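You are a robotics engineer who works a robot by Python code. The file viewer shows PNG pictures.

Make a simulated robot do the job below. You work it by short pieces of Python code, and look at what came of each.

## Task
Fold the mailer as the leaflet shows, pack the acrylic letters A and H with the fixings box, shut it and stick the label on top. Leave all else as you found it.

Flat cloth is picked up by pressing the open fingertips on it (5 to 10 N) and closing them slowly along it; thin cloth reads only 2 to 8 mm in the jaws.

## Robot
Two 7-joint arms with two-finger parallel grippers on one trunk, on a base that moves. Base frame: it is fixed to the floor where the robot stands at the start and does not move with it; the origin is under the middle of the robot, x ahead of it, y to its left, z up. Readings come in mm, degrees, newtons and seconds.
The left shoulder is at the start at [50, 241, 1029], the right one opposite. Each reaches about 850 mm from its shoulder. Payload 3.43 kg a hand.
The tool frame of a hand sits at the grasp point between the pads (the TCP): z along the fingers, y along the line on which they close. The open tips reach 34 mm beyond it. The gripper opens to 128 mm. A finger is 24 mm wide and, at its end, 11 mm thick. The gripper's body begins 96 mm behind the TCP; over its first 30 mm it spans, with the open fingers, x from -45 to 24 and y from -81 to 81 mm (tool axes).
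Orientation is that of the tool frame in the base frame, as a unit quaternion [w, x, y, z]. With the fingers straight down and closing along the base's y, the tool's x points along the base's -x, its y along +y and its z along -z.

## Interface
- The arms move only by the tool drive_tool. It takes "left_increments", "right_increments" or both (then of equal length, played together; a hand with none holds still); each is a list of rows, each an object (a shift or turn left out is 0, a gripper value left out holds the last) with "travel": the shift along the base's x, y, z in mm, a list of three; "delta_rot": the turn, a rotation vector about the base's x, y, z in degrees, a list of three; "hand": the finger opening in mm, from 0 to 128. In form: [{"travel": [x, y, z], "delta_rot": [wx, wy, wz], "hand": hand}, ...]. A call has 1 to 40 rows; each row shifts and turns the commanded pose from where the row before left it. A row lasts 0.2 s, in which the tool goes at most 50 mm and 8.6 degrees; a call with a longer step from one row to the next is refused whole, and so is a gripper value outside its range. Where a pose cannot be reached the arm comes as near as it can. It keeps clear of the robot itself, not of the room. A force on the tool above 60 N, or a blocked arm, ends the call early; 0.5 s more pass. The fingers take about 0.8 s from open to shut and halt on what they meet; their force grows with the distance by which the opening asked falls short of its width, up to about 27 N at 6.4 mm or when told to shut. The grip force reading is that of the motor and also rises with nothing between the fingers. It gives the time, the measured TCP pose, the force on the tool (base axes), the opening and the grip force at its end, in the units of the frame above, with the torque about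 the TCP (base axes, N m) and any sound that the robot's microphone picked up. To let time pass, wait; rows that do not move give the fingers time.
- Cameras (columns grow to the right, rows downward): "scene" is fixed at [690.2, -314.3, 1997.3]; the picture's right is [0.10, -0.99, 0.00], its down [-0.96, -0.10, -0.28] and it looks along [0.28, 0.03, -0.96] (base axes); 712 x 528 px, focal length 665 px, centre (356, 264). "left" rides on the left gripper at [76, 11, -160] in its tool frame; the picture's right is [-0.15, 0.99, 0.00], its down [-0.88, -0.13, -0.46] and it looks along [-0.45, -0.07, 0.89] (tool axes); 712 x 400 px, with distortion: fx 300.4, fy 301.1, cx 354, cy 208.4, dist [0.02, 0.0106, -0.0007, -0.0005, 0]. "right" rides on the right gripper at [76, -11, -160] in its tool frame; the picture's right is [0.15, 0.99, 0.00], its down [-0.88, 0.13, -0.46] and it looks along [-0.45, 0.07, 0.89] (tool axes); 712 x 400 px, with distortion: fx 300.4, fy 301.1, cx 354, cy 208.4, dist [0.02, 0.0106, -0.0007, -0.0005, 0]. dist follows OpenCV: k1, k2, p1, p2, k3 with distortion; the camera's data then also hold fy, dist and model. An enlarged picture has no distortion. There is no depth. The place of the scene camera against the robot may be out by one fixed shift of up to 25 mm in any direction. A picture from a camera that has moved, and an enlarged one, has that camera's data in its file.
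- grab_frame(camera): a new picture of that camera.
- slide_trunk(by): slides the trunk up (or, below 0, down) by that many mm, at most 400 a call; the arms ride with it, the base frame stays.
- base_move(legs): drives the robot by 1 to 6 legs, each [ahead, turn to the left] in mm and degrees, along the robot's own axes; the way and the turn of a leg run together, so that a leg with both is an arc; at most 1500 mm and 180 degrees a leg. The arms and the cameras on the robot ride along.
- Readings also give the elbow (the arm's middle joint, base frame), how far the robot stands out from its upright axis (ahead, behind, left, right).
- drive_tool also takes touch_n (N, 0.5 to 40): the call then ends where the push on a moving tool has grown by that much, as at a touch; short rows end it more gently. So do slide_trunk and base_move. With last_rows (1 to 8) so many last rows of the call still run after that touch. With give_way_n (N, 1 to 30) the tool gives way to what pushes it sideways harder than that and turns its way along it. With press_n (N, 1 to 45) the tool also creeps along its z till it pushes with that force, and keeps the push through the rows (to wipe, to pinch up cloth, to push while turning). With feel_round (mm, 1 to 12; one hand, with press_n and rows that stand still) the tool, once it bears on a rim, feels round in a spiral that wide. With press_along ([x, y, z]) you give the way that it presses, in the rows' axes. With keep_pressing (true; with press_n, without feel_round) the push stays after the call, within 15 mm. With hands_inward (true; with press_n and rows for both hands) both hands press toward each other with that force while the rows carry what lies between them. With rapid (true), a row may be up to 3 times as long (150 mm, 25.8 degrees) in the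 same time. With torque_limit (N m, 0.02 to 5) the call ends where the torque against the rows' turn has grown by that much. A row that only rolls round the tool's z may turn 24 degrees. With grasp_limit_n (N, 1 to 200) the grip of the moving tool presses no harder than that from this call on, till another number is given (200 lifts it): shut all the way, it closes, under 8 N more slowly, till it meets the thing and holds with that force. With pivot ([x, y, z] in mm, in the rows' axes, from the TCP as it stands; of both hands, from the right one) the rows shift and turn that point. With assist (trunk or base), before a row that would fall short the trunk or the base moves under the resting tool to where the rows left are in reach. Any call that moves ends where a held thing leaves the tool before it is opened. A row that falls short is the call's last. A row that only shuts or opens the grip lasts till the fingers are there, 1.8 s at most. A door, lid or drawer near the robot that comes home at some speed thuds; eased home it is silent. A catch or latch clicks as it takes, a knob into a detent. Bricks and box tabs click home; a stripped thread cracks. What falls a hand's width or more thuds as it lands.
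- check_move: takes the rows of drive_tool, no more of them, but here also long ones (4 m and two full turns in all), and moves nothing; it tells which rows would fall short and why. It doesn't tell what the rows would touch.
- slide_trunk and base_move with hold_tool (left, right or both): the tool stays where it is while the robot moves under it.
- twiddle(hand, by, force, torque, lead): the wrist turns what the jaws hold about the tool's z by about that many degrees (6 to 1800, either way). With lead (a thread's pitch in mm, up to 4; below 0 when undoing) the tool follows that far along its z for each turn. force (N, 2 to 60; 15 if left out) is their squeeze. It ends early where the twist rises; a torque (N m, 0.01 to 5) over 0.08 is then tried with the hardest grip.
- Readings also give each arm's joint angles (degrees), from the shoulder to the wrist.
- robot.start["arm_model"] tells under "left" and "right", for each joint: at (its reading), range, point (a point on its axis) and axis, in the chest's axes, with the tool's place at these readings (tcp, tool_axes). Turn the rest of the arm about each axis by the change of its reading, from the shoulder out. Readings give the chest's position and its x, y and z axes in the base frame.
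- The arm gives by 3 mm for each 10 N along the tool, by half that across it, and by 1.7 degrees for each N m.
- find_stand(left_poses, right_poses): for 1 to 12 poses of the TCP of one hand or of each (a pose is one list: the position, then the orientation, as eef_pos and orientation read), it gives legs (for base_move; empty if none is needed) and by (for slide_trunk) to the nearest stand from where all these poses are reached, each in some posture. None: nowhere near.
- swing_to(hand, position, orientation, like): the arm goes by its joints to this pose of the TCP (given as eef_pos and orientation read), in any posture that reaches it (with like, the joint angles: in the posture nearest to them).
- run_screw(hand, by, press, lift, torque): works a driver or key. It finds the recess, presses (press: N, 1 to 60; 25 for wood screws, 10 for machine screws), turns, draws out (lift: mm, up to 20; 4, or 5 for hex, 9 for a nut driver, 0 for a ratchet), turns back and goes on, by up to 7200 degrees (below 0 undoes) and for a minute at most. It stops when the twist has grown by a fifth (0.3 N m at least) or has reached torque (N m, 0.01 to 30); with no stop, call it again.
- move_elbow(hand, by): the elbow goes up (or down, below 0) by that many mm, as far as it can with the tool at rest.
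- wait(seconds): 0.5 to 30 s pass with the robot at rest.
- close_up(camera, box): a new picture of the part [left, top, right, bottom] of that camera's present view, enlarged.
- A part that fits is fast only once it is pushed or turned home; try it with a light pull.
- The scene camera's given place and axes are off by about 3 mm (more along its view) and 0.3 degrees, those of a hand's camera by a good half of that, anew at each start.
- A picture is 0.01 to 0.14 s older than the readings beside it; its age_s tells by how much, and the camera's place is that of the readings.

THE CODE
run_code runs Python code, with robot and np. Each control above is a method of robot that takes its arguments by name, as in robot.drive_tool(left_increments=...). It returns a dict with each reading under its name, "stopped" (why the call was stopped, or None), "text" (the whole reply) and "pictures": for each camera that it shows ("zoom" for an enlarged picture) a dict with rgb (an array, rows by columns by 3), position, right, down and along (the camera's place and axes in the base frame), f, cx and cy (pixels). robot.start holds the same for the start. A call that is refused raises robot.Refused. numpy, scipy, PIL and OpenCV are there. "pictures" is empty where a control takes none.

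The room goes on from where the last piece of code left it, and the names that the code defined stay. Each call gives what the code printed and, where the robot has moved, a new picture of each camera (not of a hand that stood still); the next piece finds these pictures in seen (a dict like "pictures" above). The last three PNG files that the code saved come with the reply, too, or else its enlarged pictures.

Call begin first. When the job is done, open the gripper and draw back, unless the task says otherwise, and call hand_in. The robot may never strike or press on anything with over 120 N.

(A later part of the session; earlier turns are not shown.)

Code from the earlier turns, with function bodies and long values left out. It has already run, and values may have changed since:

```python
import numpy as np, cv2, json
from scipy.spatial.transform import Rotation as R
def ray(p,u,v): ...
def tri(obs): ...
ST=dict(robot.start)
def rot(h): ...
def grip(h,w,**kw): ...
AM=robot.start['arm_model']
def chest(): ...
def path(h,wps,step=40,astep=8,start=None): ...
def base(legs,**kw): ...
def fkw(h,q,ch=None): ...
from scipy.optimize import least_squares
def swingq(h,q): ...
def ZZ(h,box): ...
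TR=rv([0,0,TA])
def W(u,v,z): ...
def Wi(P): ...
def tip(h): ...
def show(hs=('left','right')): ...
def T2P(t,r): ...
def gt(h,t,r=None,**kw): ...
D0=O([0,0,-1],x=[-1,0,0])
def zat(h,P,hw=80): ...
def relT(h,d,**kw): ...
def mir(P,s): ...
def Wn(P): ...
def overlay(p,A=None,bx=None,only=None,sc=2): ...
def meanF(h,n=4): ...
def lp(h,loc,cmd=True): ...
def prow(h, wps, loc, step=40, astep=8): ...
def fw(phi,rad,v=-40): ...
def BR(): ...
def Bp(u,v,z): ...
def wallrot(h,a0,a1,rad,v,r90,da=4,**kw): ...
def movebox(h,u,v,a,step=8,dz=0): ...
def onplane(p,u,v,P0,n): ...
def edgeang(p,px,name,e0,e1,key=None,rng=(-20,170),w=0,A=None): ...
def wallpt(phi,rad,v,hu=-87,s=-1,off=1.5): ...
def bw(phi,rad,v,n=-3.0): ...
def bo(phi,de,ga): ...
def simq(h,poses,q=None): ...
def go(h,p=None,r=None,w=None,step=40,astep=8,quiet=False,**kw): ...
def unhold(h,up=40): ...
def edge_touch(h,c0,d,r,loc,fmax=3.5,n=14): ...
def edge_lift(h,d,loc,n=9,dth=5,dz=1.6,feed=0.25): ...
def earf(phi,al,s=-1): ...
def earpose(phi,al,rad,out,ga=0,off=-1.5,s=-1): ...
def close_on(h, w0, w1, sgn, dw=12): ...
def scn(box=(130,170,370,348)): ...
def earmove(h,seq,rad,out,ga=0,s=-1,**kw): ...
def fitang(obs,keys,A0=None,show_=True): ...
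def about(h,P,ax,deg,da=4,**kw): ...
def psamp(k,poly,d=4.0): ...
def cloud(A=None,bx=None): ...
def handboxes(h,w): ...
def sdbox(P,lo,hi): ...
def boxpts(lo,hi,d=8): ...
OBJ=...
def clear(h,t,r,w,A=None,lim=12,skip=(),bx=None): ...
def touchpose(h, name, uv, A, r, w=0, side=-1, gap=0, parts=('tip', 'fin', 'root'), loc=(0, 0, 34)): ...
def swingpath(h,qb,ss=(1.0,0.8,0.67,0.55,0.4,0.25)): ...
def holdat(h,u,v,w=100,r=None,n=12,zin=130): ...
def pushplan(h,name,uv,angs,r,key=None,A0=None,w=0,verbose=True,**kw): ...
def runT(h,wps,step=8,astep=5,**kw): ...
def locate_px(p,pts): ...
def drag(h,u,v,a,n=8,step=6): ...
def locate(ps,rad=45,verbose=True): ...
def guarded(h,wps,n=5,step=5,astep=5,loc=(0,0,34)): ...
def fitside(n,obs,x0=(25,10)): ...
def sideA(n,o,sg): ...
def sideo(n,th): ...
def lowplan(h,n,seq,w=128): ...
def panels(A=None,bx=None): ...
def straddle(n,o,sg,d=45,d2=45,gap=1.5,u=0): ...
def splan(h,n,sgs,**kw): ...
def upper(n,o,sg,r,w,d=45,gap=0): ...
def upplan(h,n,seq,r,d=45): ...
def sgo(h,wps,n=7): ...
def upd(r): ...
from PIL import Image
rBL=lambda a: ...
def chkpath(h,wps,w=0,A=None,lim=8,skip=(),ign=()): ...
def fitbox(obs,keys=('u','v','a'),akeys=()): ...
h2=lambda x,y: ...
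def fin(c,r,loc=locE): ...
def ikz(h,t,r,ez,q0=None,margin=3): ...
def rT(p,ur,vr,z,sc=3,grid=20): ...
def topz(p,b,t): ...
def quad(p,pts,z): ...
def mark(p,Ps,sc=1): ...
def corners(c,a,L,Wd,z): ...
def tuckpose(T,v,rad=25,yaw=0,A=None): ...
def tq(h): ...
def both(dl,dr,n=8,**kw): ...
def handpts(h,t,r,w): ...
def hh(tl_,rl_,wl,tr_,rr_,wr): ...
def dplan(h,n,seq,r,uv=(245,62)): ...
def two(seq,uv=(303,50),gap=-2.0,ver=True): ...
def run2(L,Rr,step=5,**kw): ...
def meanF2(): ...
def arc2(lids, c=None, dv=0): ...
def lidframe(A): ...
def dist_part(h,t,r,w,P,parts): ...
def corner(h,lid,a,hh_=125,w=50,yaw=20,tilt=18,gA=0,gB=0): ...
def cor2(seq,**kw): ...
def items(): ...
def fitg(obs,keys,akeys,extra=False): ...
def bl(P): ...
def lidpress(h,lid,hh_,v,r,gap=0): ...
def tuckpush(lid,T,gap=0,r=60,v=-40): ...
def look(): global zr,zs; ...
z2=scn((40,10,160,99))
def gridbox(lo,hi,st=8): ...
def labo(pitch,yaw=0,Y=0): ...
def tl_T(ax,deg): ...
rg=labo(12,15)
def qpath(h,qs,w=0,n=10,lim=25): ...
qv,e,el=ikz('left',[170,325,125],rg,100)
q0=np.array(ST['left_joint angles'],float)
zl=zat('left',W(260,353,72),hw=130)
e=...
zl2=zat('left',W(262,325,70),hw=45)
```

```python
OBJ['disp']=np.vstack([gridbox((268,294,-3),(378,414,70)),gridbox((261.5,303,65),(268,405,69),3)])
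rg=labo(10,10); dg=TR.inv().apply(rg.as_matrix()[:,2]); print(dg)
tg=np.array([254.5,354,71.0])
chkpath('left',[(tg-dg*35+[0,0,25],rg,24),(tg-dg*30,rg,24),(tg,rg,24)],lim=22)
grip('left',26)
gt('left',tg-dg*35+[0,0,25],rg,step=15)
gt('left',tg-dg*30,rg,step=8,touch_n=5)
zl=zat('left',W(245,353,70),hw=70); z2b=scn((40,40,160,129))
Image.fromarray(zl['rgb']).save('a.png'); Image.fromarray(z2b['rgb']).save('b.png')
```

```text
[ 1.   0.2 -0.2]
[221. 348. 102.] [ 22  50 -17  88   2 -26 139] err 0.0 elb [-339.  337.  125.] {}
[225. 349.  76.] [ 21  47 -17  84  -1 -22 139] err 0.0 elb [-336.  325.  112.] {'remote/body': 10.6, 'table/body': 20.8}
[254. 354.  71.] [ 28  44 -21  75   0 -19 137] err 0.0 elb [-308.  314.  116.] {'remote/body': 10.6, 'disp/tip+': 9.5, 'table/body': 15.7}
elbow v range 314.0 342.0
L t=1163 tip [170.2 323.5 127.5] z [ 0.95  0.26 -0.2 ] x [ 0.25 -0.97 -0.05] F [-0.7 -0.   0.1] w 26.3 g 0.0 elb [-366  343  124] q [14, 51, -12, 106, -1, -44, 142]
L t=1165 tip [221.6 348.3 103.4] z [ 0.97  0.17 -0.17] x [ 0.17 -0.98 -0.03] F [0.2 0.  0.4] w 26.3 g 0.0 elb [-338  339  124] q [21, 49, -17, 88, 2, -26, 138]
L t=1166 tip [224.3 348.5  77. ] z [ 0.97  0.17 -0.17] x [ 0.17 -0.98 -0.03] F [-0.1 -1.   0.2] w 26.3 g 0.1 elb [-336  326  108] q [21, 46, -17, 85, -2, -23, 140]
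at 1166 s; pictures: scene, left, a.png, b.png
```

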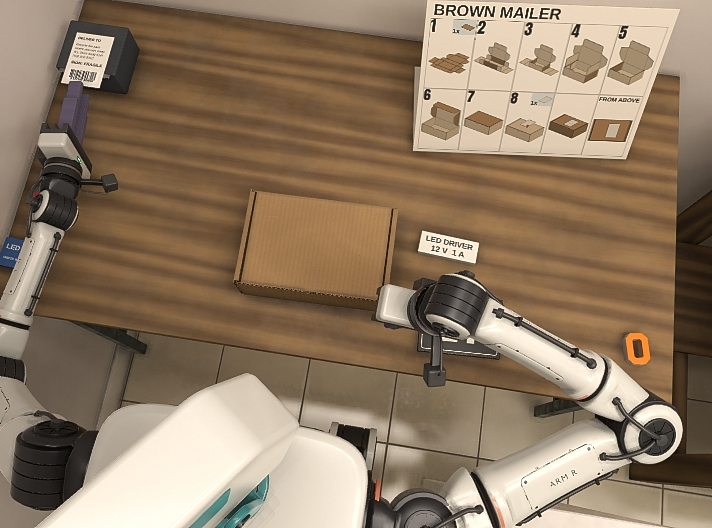

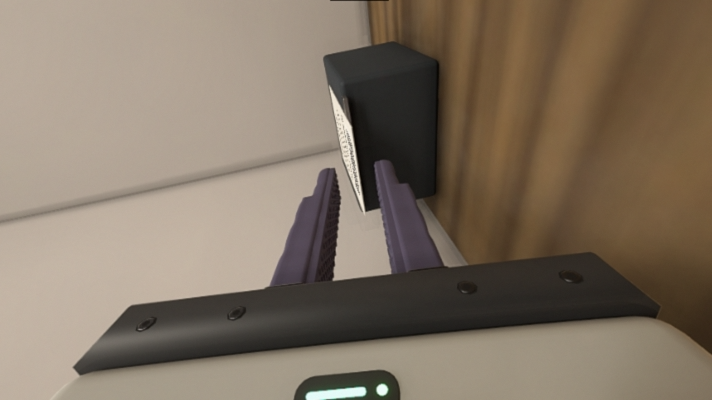

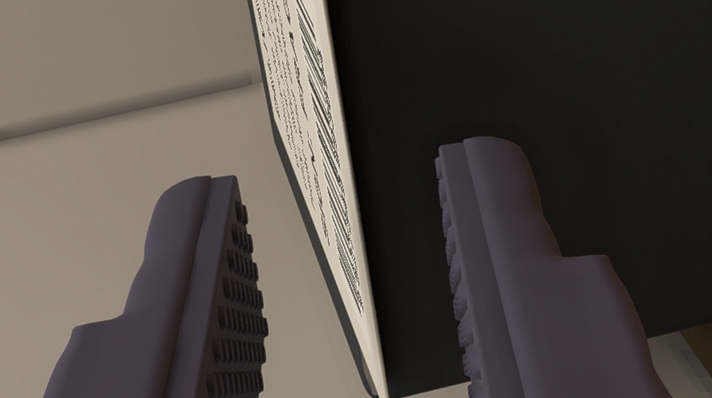

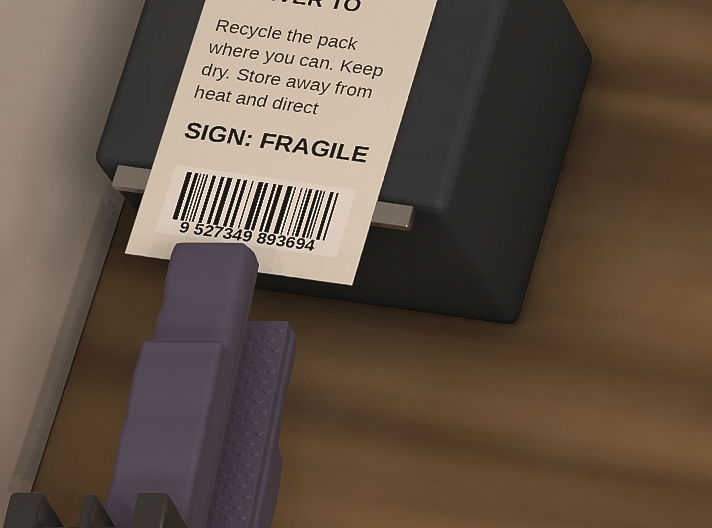

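```python
gt('left',tg-dg*12,rg,step=6,touch_n=3)
gt('left',tg,rg,step=4,touch_n=3)
print(meanF('left'))
zl=zat('left',W(250,353,70),hw=70); z2b=scn((40,40,160,129))
Image.fromarray(zl['rgb']).save('a.png'); Image.fromarray(z2b['rgb']).save('b.png')
```

```text
L t=1167 tip [244.1 350.8  74.8] z [ 0.97  0.17 -0.17] x [ 0.17 -0.98 -0.03] F [ 0.  -0.4  0.6] w 26.3 g 0.0 elb [-320  319  112] q [25, 45, -19, 79, -1, -21, 138]
L t=1168 tip [255.8 351.3  71.2] z [ 0.97  0.17 -0.17] x [ 0.17 -0.98 -0.03] F [ 0.1  0.4 -0.3] w 26.3 g 0.0 elb [-305  311  115] q [28, 44, -20, 75, 0, -19, 137]
[-0.1 -0.9 -1. ]
at 1169 s; pictures: scene, left, a.png, b.png
```

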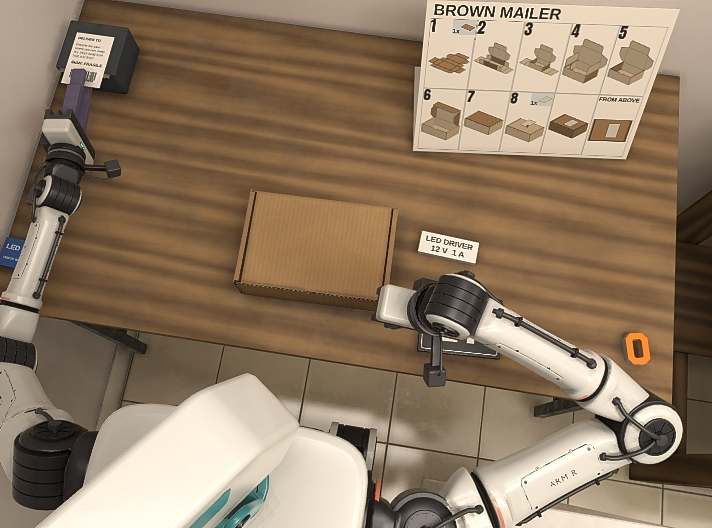

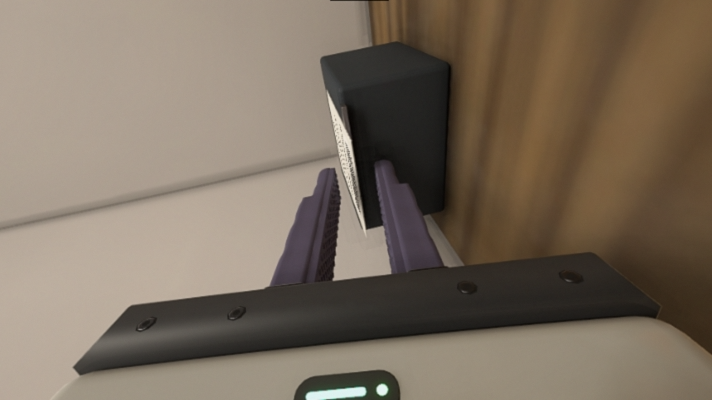

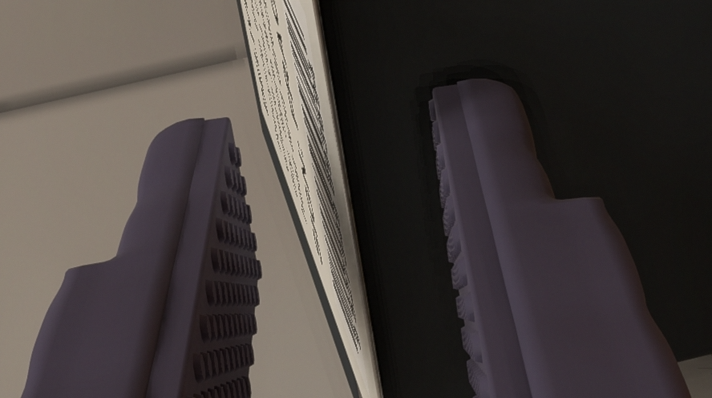

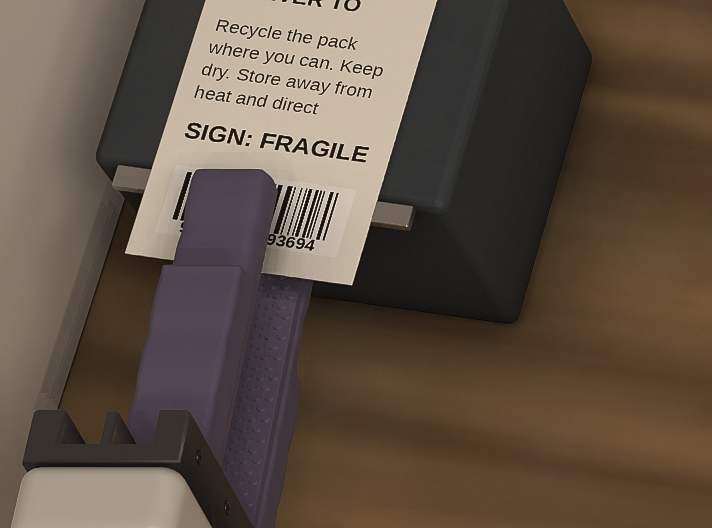

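```python
relT('left',[-1,3,0],quiet=True)
grip('left',12); grip('left',5)
zl=zat('left',W(250,353,70),hw=70); Image.fromarray(zl['rgb']).save('c.png')
grip('left',0); print(meanF('left'))
zl=zat('left',W(270,340,70),hw=110); z2b=scn((40,10,160,99))
Image.fromarray(zl['rgb']).save('a.png'); Image.fromarray(z2b['rgb']).save('b.png')
```

```text
L t=1171 tip [254.3 357.2  70.7] z [ 0.97  0.17 -0.17] x [ 0.17 -0.98 -0.03] F [-0.2 -0.   0. ] w 11.9 g 0.2 elb [-312  318  114] q [28, 44, -20, 75, 0, -19, 137]
L t=1171 tip [253.4 355.8  71.7] z [ 0.97  0.17 -0.17] x [ 0.17 -0.98 -0.03] F [ 0.2 -0.2  0.1] w 4.0 g 1.0 elb [-312  318  114] q [28, 44, -20, 75, 0, -19, 137]
L t=1172 tip [251.9 355.   77.1] z [ 0.97  0.17 -0.15] x [ 0.17 -0.98 -0.03] F [-0.3 -0.3  4. ] w 1.1 g 26.7 elb [-309  313  113] q [28, 44, -20, 76, 0, -19, 137]
[-0.2 -0.   4.8]
at 1173 s; pictures: scene, left, c.png, a.png, b.png
```

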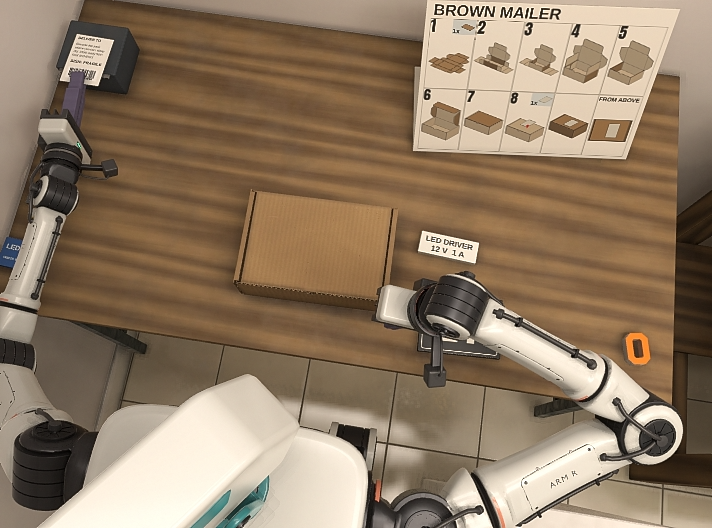

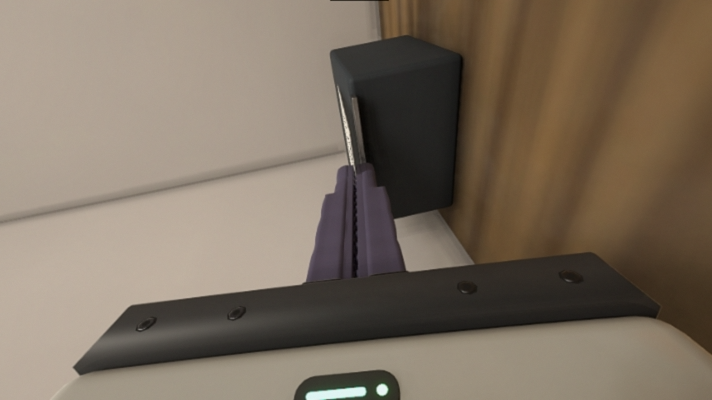

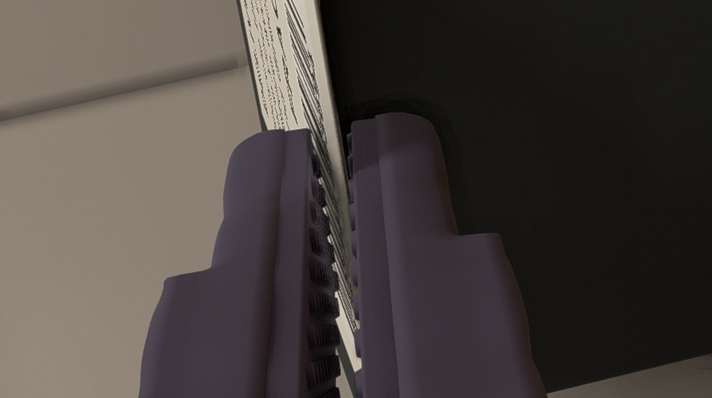

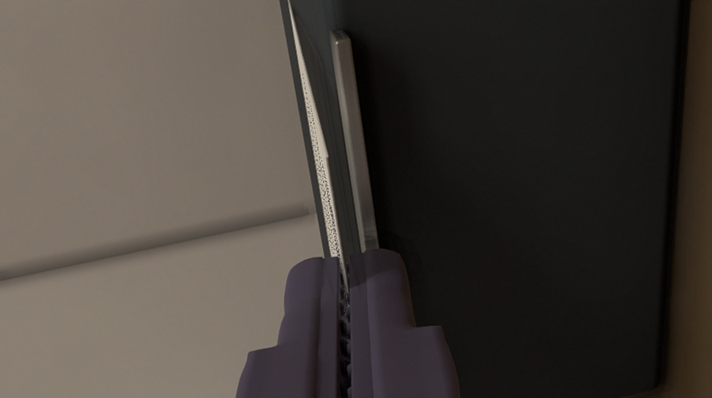

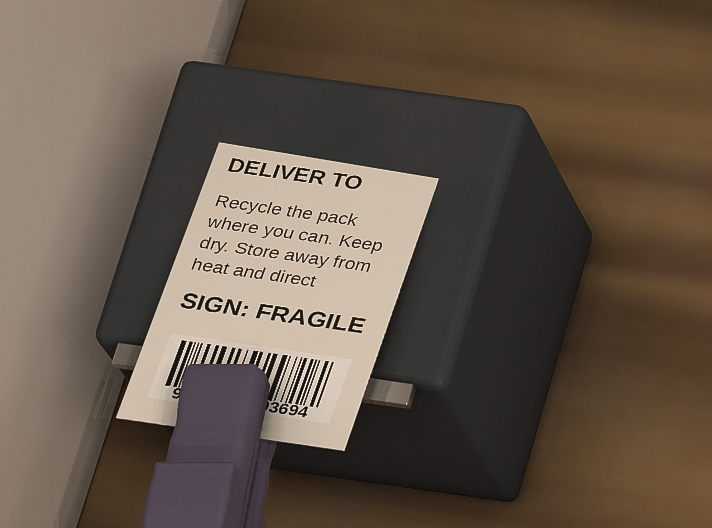

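```python
relT('left',[0,0,12],step=4); print(meanF('left'))
relT('left',[0,0,12],step=4); print(meanF('left'))
zl=zat('left',W(270,340,85),hw=110); z2b=scn((40,10,160,99))
Image.fromarray(zl['rgb']).save('a.png'); Image.fromarray(z2b['rgb']).save('b.png')
```

```text
L t=1174 tip [253.8 356.7  86.7] z [ 0.97  0.17 -0.16] x [ 0.17 -0.99 -0.03] F [ 0.3 -0.9  3.2] w 0.0 g 25.7 elb [-308  320  116] q [29, 45, -21, 76, 2, -20, 136]
[ 0.5 -0.3  2.1]
L t=1176 tip [253.2 357.   95.5] z [ 0.97  0.18 -0.17] x [ 0.17 -0.98 -0.03] F [-0.3  0.4 -0.1] w 0.0 g 25.3 elb [-309  324  123] q [30, 47, -22, 78, 4, -22, 135]
[ 0.1  0.2 -0.4]
at 1177 s; pictures: scene, left, a.png, b.png
```

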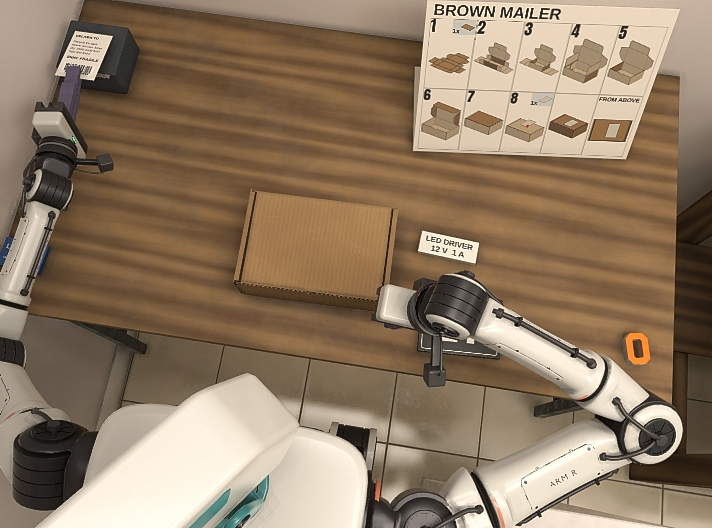

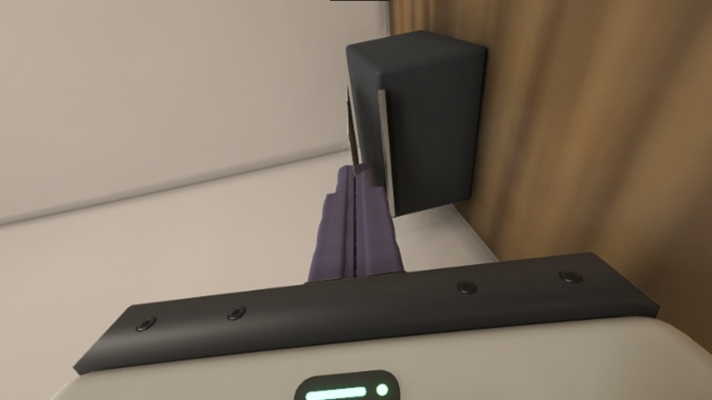

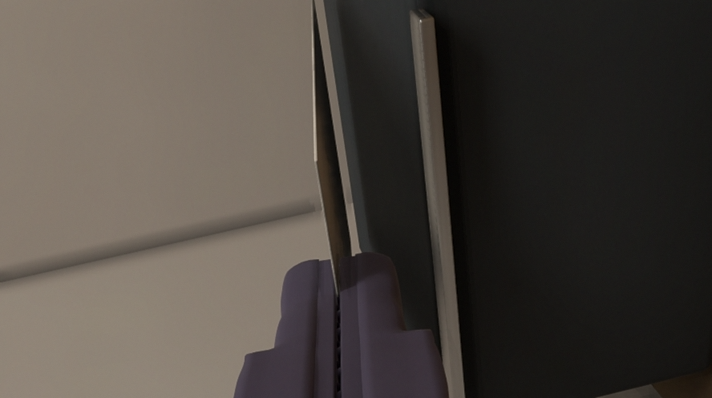

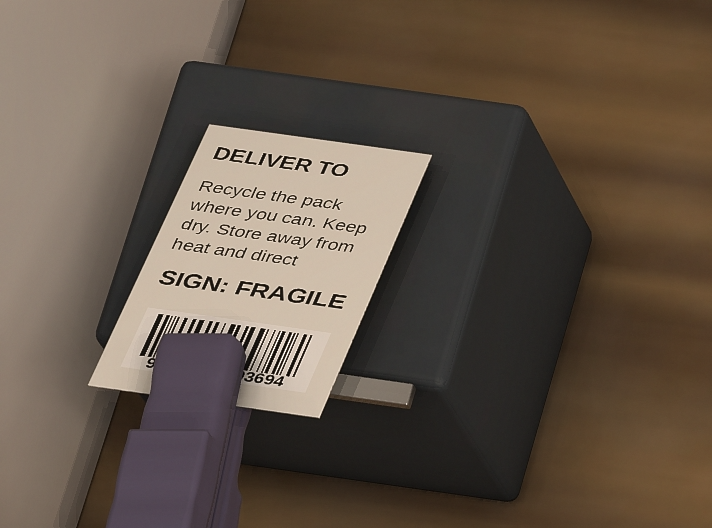

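```python
gt('left',[235,330,165],rg,step=12)
def chb(back,turn=0):
    c,C=chest(); hd=np.radians(ST['robot x, y, heading'][2]); o=np.array([*ST['robot x, y, heading'][:2],0.]); Rz=R.from_rotvec([0,0,np.radians(turn)]).as_matrix()
    return Rz@(c-o)+o-back*np.array([np.cos(hd),np.sin(hd),0]),Rz@C
def ikc(h,t,r,ez,ch,q0=None,margin=3):
    lo=np.array(AM[h]['range'])[:,0]+margin; hi=np.array(AM[h]['range'])[:,1]-margin; Rm=r.as_matrix(); p_=T2P(t,r)
    q0=np.array(ST[h+'_joint angles'],float) if q0 is None else np.array(q0,float)
    def f(q):
        T,A,P,_=fkw(h,q,ch); return np.r_[T-p_,200*R.from_matrix(A@Rm.T).as_rotvec(),0.1*(Wi(P[3])[2]-ez),0.002*(q-q0)]
    s=least_squares(f,np.clip(q0,lo+.01,hi-.01),bounds=(lo,hi)); return s.x,np.linalg.norm(s.fun[:6]),Wi(fkw(h,s.x,ch)[2][3])
rp=labo(11,10,1.4)
for back in (150,200,250):
    ch=chb(back)
    for ez in (100,160,220):
        q,e,el=ikc('left',[-56,-177,101],rp,ez,ch); print(back,'L',q.round(),round(e,1),el.round())
    for a_,b_ in ((30,10),(40,20)):
        rr=tl_T(0,a_)*tl_T(1,-b_)*D0
        q,e,el=ikc('right',[33,-177,88],rr,300,ch); print(back,'R',a_,b_,TR.inv().apply(rr.as_matrix()[:,2]).round(2),q.round(),round(e,1),el.round(),hh([-56,-177,101],rp,20,[33,-177,88],rr,0))
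print(ST['stands out'])
```

```text
L t=1179 tip [234.1 329.4 165.6] z [ 0.97  0.18 -0.17] x [ 0.17 -0.98 -0.03] F [-0.   0.2  0.3] w 0.0 g 25.4 elb [-316  345  154] q [32, 53, -23, 92, 10, -35, 136]
150 L [ 47.  -4. -77.  91. -35. -99. 167.] 0.0 [-355.   63.  100.]
150 L [  50.   -4.  -80.   91.  -31. -100.  169.] 0.8 [-346.   66.  110.]
150 L [  50.   -4.  -80.   91.  -31. -101.  169.] 1.8 [-345.   66.  112.]
150 R 30 10 [ 0.2  0.5 -0.8] [ 88.  16. -83.  47. 105. -70.  30.] 0.0 [-282. -445.  300.] (61.4, 'cam')
150 R 40 20 [ 0.3  0.6 -0.7] [ 89.  29. -93.  68. 111. -47.  37.] 0.0 [-305. -512.  300.] (35.1, 'cam')
200 L [ 46.  -7. -70.  82. -37. -89. 165.] 0.0 [-408.   51.  100.]
200 L [ 51.  -5. -75.  82. -31. -92. 169.] 0.7 [-391.   59.  118.]
200 L [ 52.  -5. -76.  82. -30. -92. 169.] 1.7 [-390.   59.  120.]
200 R 30 10 [ 0.2  0.5 -0.8] [ 87.  -5. -13.   8.  41. -79.   9.] 8.5 [-326. -343.  309.] (61.4, 'cam')
200 R 40 20 [ 0.3  0.6 -0.7] [ 89.  19. -94.  46. 121. -52.  23.] 0.0 [-335. -458.  300.] (35.1, 'cam')
250 L [ 44. -12. -58.  70. -43. -76. 162.] 0.0 [-467.   25.  100.]
250 L [ 53.  -8. -70.  70. -31. -82. 169.] 0.6 [-437.   44.  128.]
250 L [ 53.  -8. -71.  70. -30. -82. 169.] 1.6 [-435.   44.  130.]
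250 R 30 10 [ 0.2  0.5 -0.8] [ 89.  -3. -74.   8. 101. -68.   9.] 41.5 [-376. -343.  308.] (61.4, 'cam')
250 R 40 20 [ 0.3  0.6 -0.7] [ 85.  -1. -54.   7.  92. -64.   5.] 10.5 [-375. -356.  294.] (35.1, 'cam')
[719.0, 280.0, 553.0, 565.0]
at 1179 s; pictures: scene, left
```

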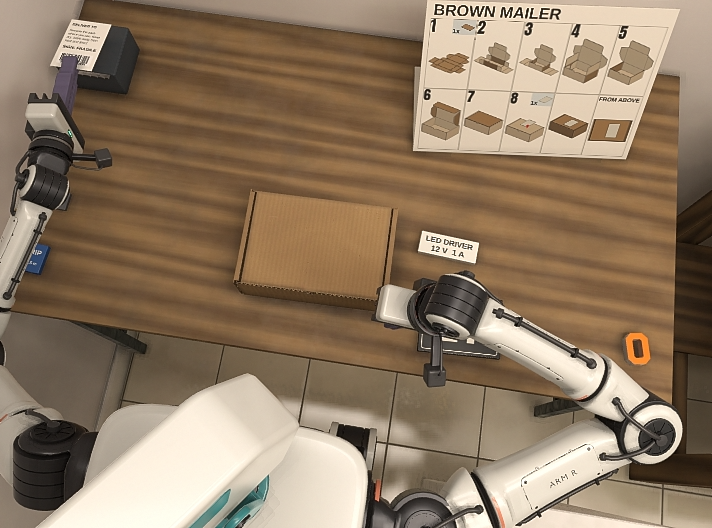

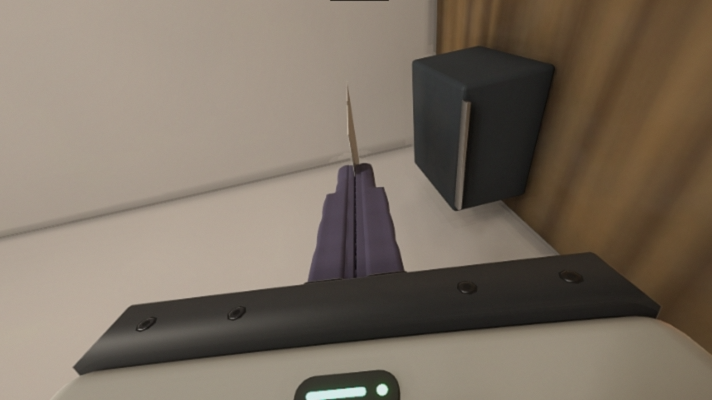

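```python
rpin=tl_T(1,-8)*tl_T(0,38)*D0
print(TR.inv().apply(rpin.as_matrix()[:,2]),TR.inv().apply(rpin.as_matrix()[:,0]))
for back in (160,180):
    ch=chb(back)
    for ez in (50,80):
        q,e,el=ikc('left',[-56,-177,101],rp,ez,ch); print(back,'L',q.round(),round(e,1),el.round())
    q,e,el=ikc('right',[33,-177,88],rpin,300,ch); print(back,'R',q.round(),round(e,1),el.round(),hh([-56,-177,101],rp,20,[33,-177,88],rpin,0))
chkpath('right',[([-100,-280,200],rpin),([110,-230,190],rpin)],lim=30)
```

```text
[ 0.1  0.6 -0.8] [-1.  -0.  -0.1]
160 L [ 29. -12. -58.  89. -55. -83. 153.] 0.0 [-439.   25.   50.]
160 L [ 41.  -6. -70.  89. -42. -93. 161.] 0.0 [-388.   53.   80.]
160 R [ 89.  12. -87.  31. 122. -72.  10.] 0.0 [-287. -421.  300.] (65.3, 'fin+')
180 L [ 27. -16. -52.  85. -58. -76. 150.] 0.0 [-469.    8.   50.]
180 L [ 40.  -8. -67.  85. -43. -89. 161.] 0.0 [-410.   46.   80.]
180 R [ 87.   0. -60.   8.  98. -80.   1.] 4.9 [-304. -360.  302.] (65.3, 'fin+')
[-100. -280.  200.] [ 80  69 -57 122 116 -76  53] err 0.0 elb [-307. -660.  296.] {}
[ 110. -230.  190.] [ 87  34 -65  70 106 -83  34] err 0.0 elb [-167. -535.  300.] {}
elbow v range -660.0 -535.0
at 1179 s; pictures: none, as the robot has not moved
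```

```python
rpin=tl_T(1,-16)*tl_T(0,38)*D0
ch=chb(160); q,e,el=ikc('right',[33,-177,88],rpin,300,ch); print(q.round(),round(e,1),el.round(),hh([-56,-177,101],rp,20,[33,-177,88],rpin,0))
gt('right',[-60,-240,210],tl_T(1,-10)*tl_T(0,26)*D0,step=25)
gt('right',[150,-220,200],rpin,step=25)
base([[-160,0]])
show()
```

```text
[ 89.  21. -90.  50. 120. -60.  14.] 0.0 [-298. -470.  300.] (58.9, 'fin+')
R t=1180 tip [ -60.  -240.5  208.3] z [ 0.15  0.44 -0.89] x [-0.99  0.   -0.17] F [ 0.3 -0.4  0.2] w 0.0 g 20.9 elb [-221 -603  314] q [90, 49, -61, 115, 104, -88, 67]
R t=1182 tip [ 151.7 -220.4  199.4] z [ 0.21  0.62 -0.76] x [-0.96 -0.   -0.27] F [-0.8 -0.4  0.4] w 0.0 g 21.1 elb [-155 -518  296] q [86, 30, -62, 65, 100, -79, 28]
[434.1, -152.8, -3.5] [719.0, 280.0, 553.0, 452.0] None
L t=1184 tip [ 76.1 325.9 165.6] z [ 0.97  0.17 -0.17] x [ 0.17 -0.99 -0.03] F [0.8 0.1 0.5] w 0.0 g 25.5 elb [-473  348  152] q [32, 53, -23, 92, 10, -35, 136]
R t=1184 tip [  -8.5 -221.7  198.4] z [ 0.22  0.62 -0.76] x [-0.96  0.   -0.27] F [ 0.5 -0.1  0.3] w 0.0 g 21.2 elb [-318 -518  292] q [86, 30, -62, 65, 100, -79, 28]
at 1184 s; pictures: scene, right, left
```

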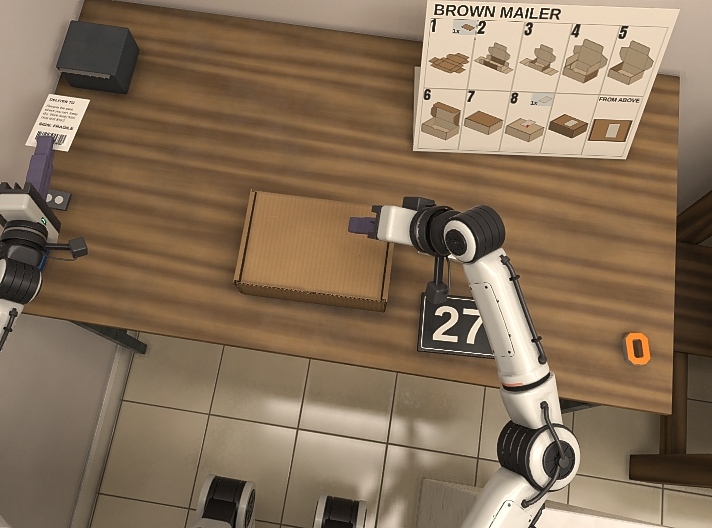

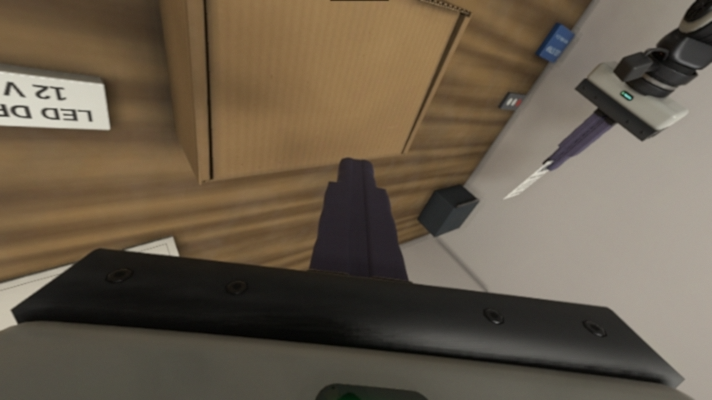

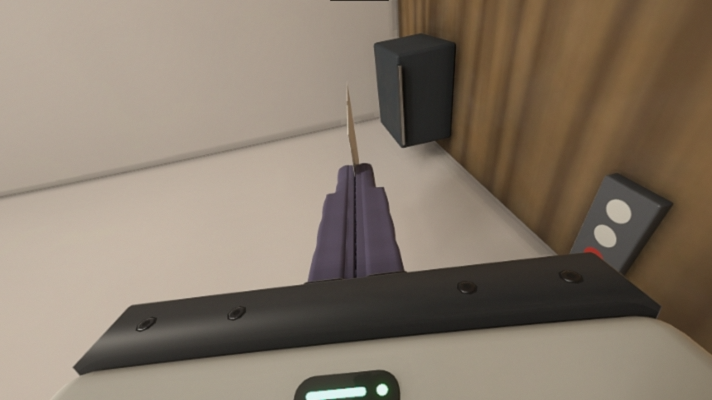

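```python
wps=[([40,150,165],rg),([-20,-20,160],rp),([-56,-177,140],rp)]
chkpath('left',wps,lim=25)
for t,r in wps: print(hh(t,r,0,Wi(tip('right')),rot('right'),0))
rows=path('left',[(T2P(t,r),r,None) for t,r in wps],30,5)
print(len(rows),robot.check_move(left_increments=rows)['text'])
```

```text
[ 40. 150. 165.] [ 31  34 -29 110 -12 -61 141] err 0.0 elb [-441.  270.   90.] {}
[-20. -20. 160.] [ 33  11 -46 113 -34 -83 141] err 0.0 elb [-412.  148.   56.] {}
[ -56. -177.  140.] [ 35 -11 -60  93 -49 -89 149] err 0.0 elb [-410.   27.   66.] {}
elbow v range 27.0 341.0
(239.7, 'tip+')
(154.3, 'fin+')
(63.7, 'tip+')
19 every row is in reach
at 1184 s; pictures: scene
```

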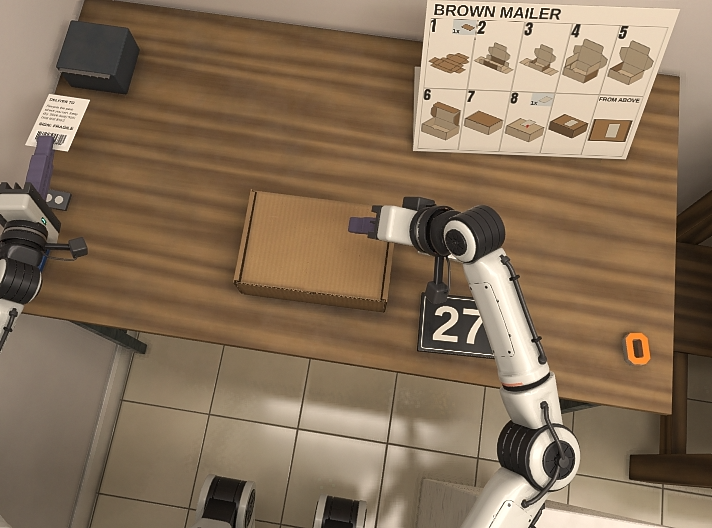

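```python
gt('right',[10,-262,185],rpin,step=20)
for t,r in wps: gt('left',t,r,step=22)
zs=scn((230,175,390,293)); Image.fromarray(zs['rgb']).save('a.png')
zr=zat('right',W(-10,-177,120),hw=170); Image.fromarray(zr['rgb']).save('b.png')
```

```text
R t=1185 tip [   6.9 -261.8  185.8] z [ 0.22  0.62 -0.76] x [-0.96  0.   -0.27] F [ 0.1  0.7 -0.1] w 0.0 g 21.0 elb [-320 -524  293] q [85, 30, -61, 58, 101, -81, 20]
L t=1188 tip [ 40.5 150.6 165.1] z [ 0.97  0.17 -0.17] x [ 0.17 -0.99 -0.03] F [-0.6  0.5 -0.3] w 0.0 g 25.4 elb [-444  270   91] q [31, 34, -29, 110, -12, -61, 140]
L t=1190 tip [-19.7 -20.4 158.7] z [ 0.96  0.2  -0.19] x [ 0.2  -0.98 -0.03] F [-0.4 -0.9  0.4] w 0.0 g 25.6 elb [-416  145   52] q [32, 10, -46, 113, -35, -82, 141]
L t=1192 tip [ -56.2 -176.3  138.5] z [ 0.96  0.2  -0.19] x [ 0.2  -0.98 -0.03] F [-0.2 -0.1  0.6] w 0.0 g 25.8 elb [-412   24   65] q [35, -12, -60, 93, -50, -89, 149]
at 1192 s; pictures: scene, right, left, a.png, b.png
```

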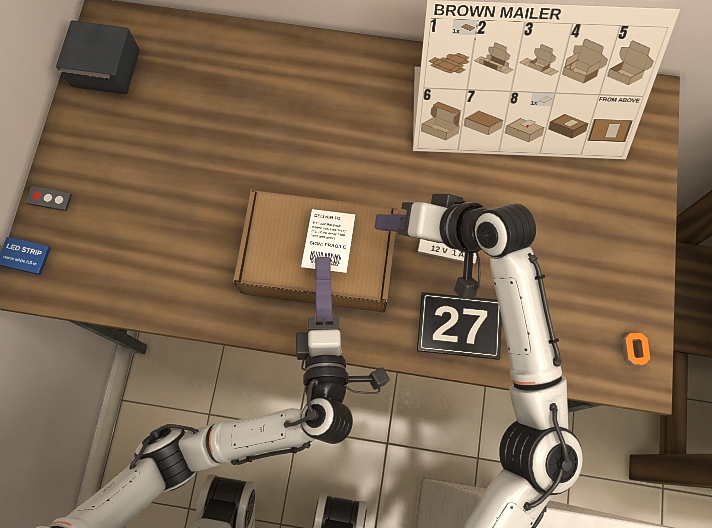

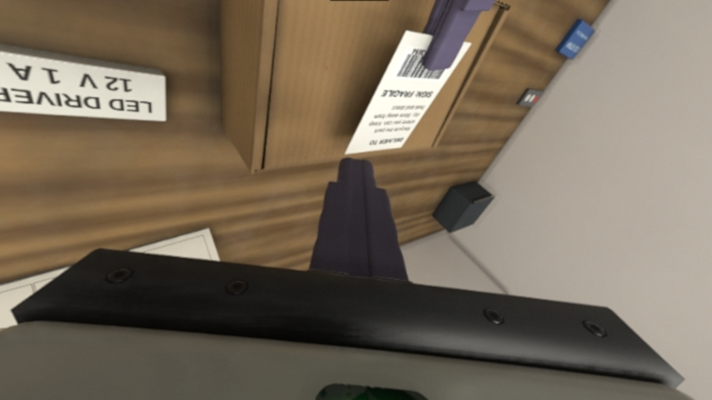

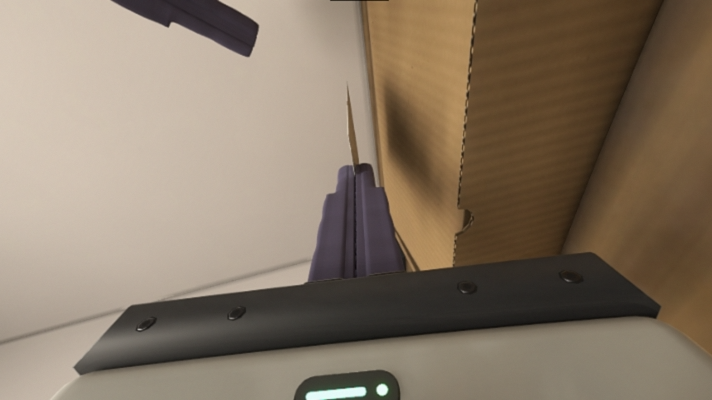

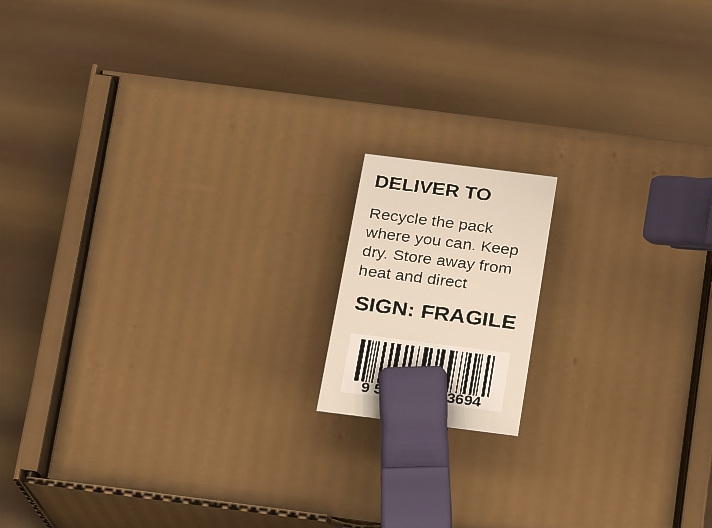

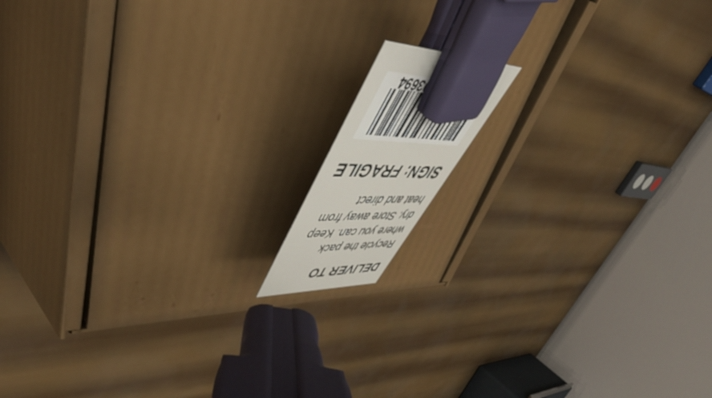

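```python
LC={}
for nm,a_,b_ in [('farL',(365,154),(376,283)),('farR',(558,177),(257,297)),('nearR',(518,436),(385,40)),('nearL',(317,411),(521,67))]:
    P,e=tri([(zs,*a_),(zr,*b_)]); LC[nm]=Wi(P); print(nm,Wi(P),e)
P,e=tri([(zs,95,65),(zr,446,286)]); print('box farL',Wi(P),e)
# plane of the pads, scene rays
n_=rot('left').as_matrix()[:,1]; t_=tip('left')
for nm,a_ in [('farL',(365,154)),('farR',(558,177)),('nearR',(518,436)),('nearL',(317,411))]:
    o,d=ray(zs,*a_); print(nm,Wi(o+d*((t_-o)@n_)/(d@n_)))
zb=scn((225,180,410,317)); Image.fromarray(zb['rgb']).save('a.png')
Image.fromarray(rT(zb,(-130,100),(-320,10),88,sc=3)).save('b.png')
```

```text
farL [  35.3 -141.   122.2] [0.0, 0.0]
farR [  36.9 -217.2  122.8] [0.5, 0.5]
nearR [ -74.3 -220.   143.6] [0.1, 0.1]
nearL [ -76.1 -143.8  142.9] [0.3, 0.3]
box farL [ 68.9 -21.1  88.4] [0.4, 0.4]
farL [  36.  -140.7  120.2]
farR [  38.3 -217.2  120.3]
nearR [ -74.1 -219.9  142.3]
nearL [ -76.2 -143.7  142.2]
at 1192 s; pictures: a.png, b.png
```

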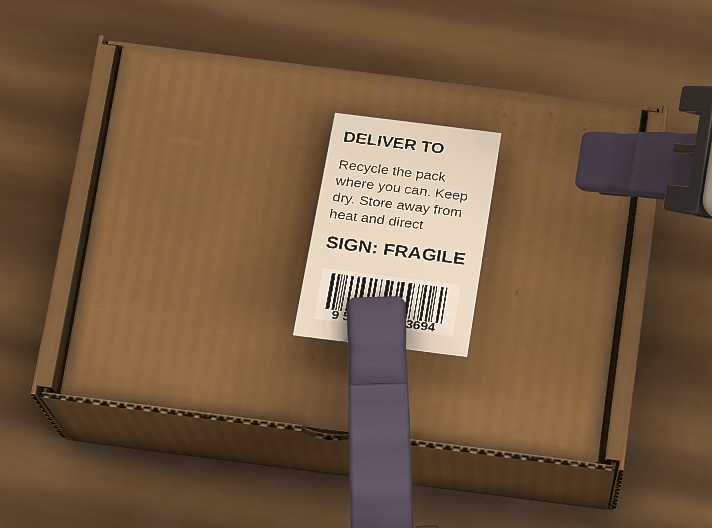

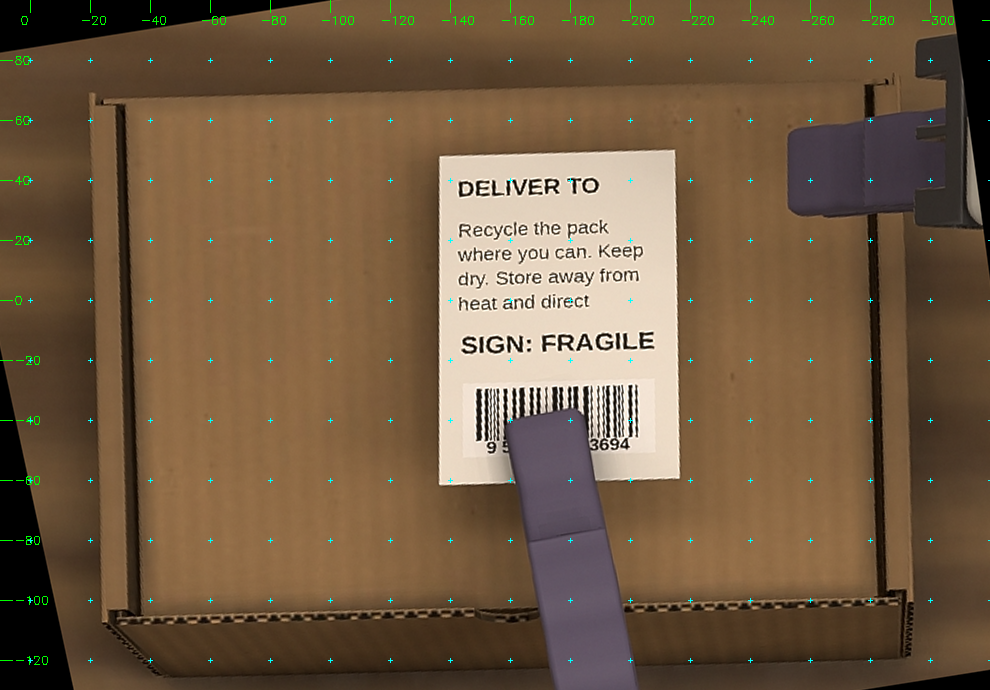

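```python
gt('left',[-50.7,-172.9,125],rp,step=8)
gt('left',[-50.7,-172.9,109],rp,step=5,touch_n=3)
print(meanF('left'))
zs=scn((230,175,390,293)); Image.fromarray(zs['rgb']).save('a.png')
zr=zat('right',W(-10,-177,100),hw=150); Image.fromarray(zr['rgb']).save('b.png')
zl=zat('left',W(10,-195,95),hw=70); Image.fromarray(zl['rgb']).save('c.png')
```

```text
L t=1193 tip [ -51.2 -172.6  123.9] z [ 0.96  0.2  -0.19] x [ 0.2  -0.98 -0.03] F [-0.1  0.6  0. ] w 0.0 g 25.7 elb [-417   32   63] q [34, -10, -59, 92, -50, -87, 151]
L t=1194 tip [ -51.3 -172.   108.8] z [ 0.96  0.2  -0.19] x [ 0.2  -0.98 -0.03] F [0.3 0.  0.5] w 0.0 g 25.4 elb [-417   37   57] q [33, -9, -61, 90, -50, -86, 154]
[ 0.3  0.2 -0.2]
at 1195 s; pictures: scene, left, a.png, b.png, c.png
```

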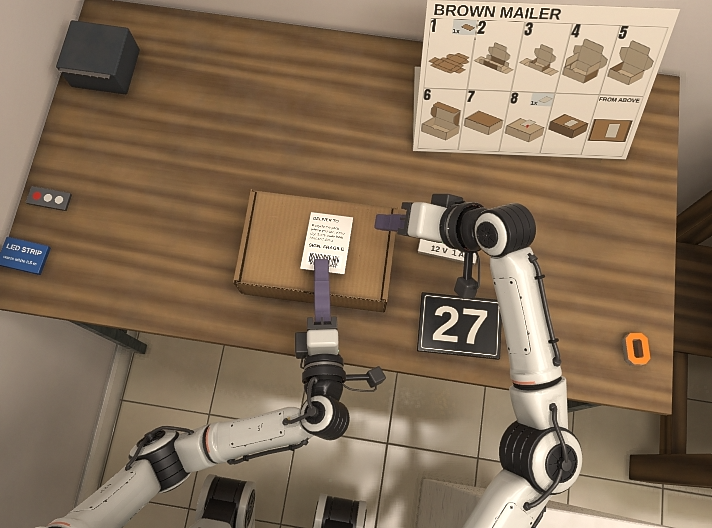

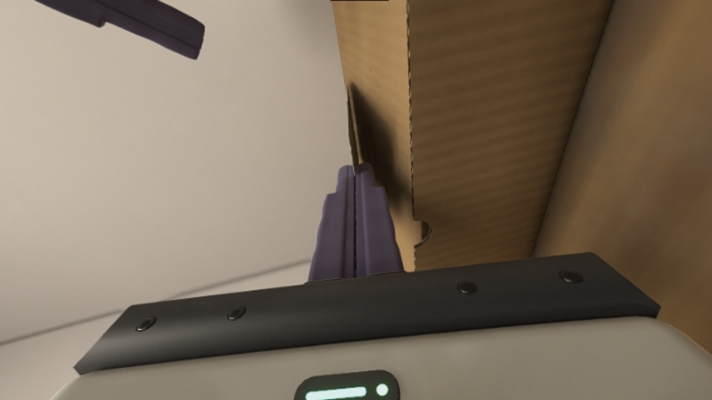

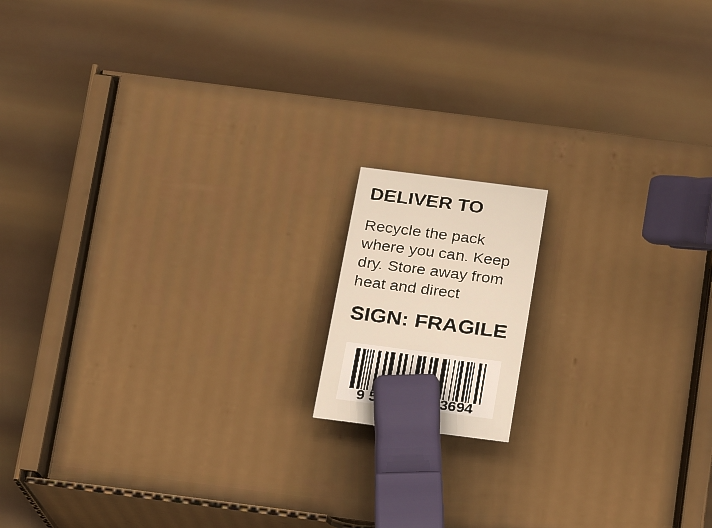

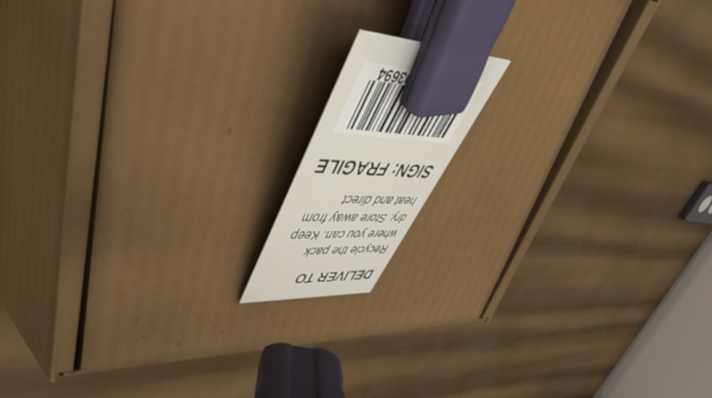

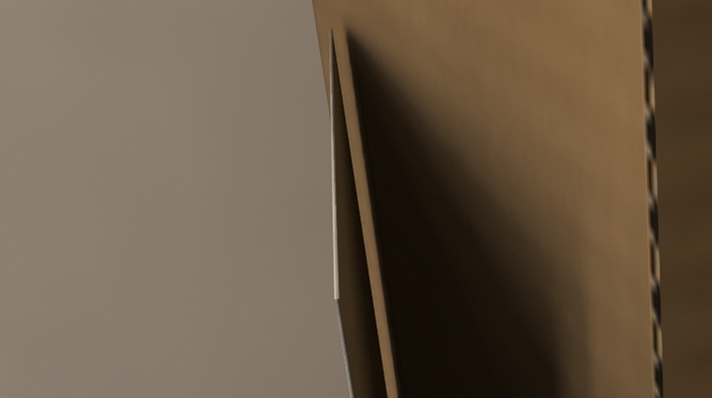

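```python
for nm,a_,b_ in [('farL',(361,167),(371,292)),('farR',(548,190),(240,302)),('nearR',(509,442),(360,29)),('nearL',(313,418),(511,61))]:
    P,e=tri([(zs,*a_),(zr,*b_)]); LC[nm]=Wi(P); print(nm,Wi(P),e)
print('far centre',(LC['farL']+LC['farR'])/2)
gt('right',[28,-180,125],rpin,step=12)
gt('left',[-50.5,-173.0,105.2],rp,step=2)
print(meanF('left'))
zl=zat('left',W(10,-195,95),hw=70); Image.fromarray(zl['rgb']).save('c.png')
```

```text
farL [  40.5 -136.5   91.9] [0.1, 0.1]
farR [  42.2 -212.2   91.7] [0.5, 0.5]
nearR [ -69.2 -215.2  113.6] [0.1, 0.1]
nearL [ -70.8 -138.9  112.9] [0.5, 0.5]
far centre [  41.4 -174.4   91.8]
R t=1197 tip [  28.  -180.6  126.6] z [ 0.22  0.62 -0.76] x [-0.96  0.   -0.27] F [-0.2  1.   0.2] w 0.0 g 21.2 elb [-301 -466  266] q [81, 20, -63, 52, 96, -73, 22]
L t=1198 tip [ -51.5 -172.9  104.9] z [ 0.96  0.2  -0.18] x [ 0.19 -0.98 -0.03] F [-1.5  0.3  0.9] w 0.0 g 25.7 elb [-420   37   59] q [33, -9, -61, 90, -50, -86, 154]
[ 0.5 -0.2  1.6]
at 1199 s; pictures: scene, right, left, c.png
```

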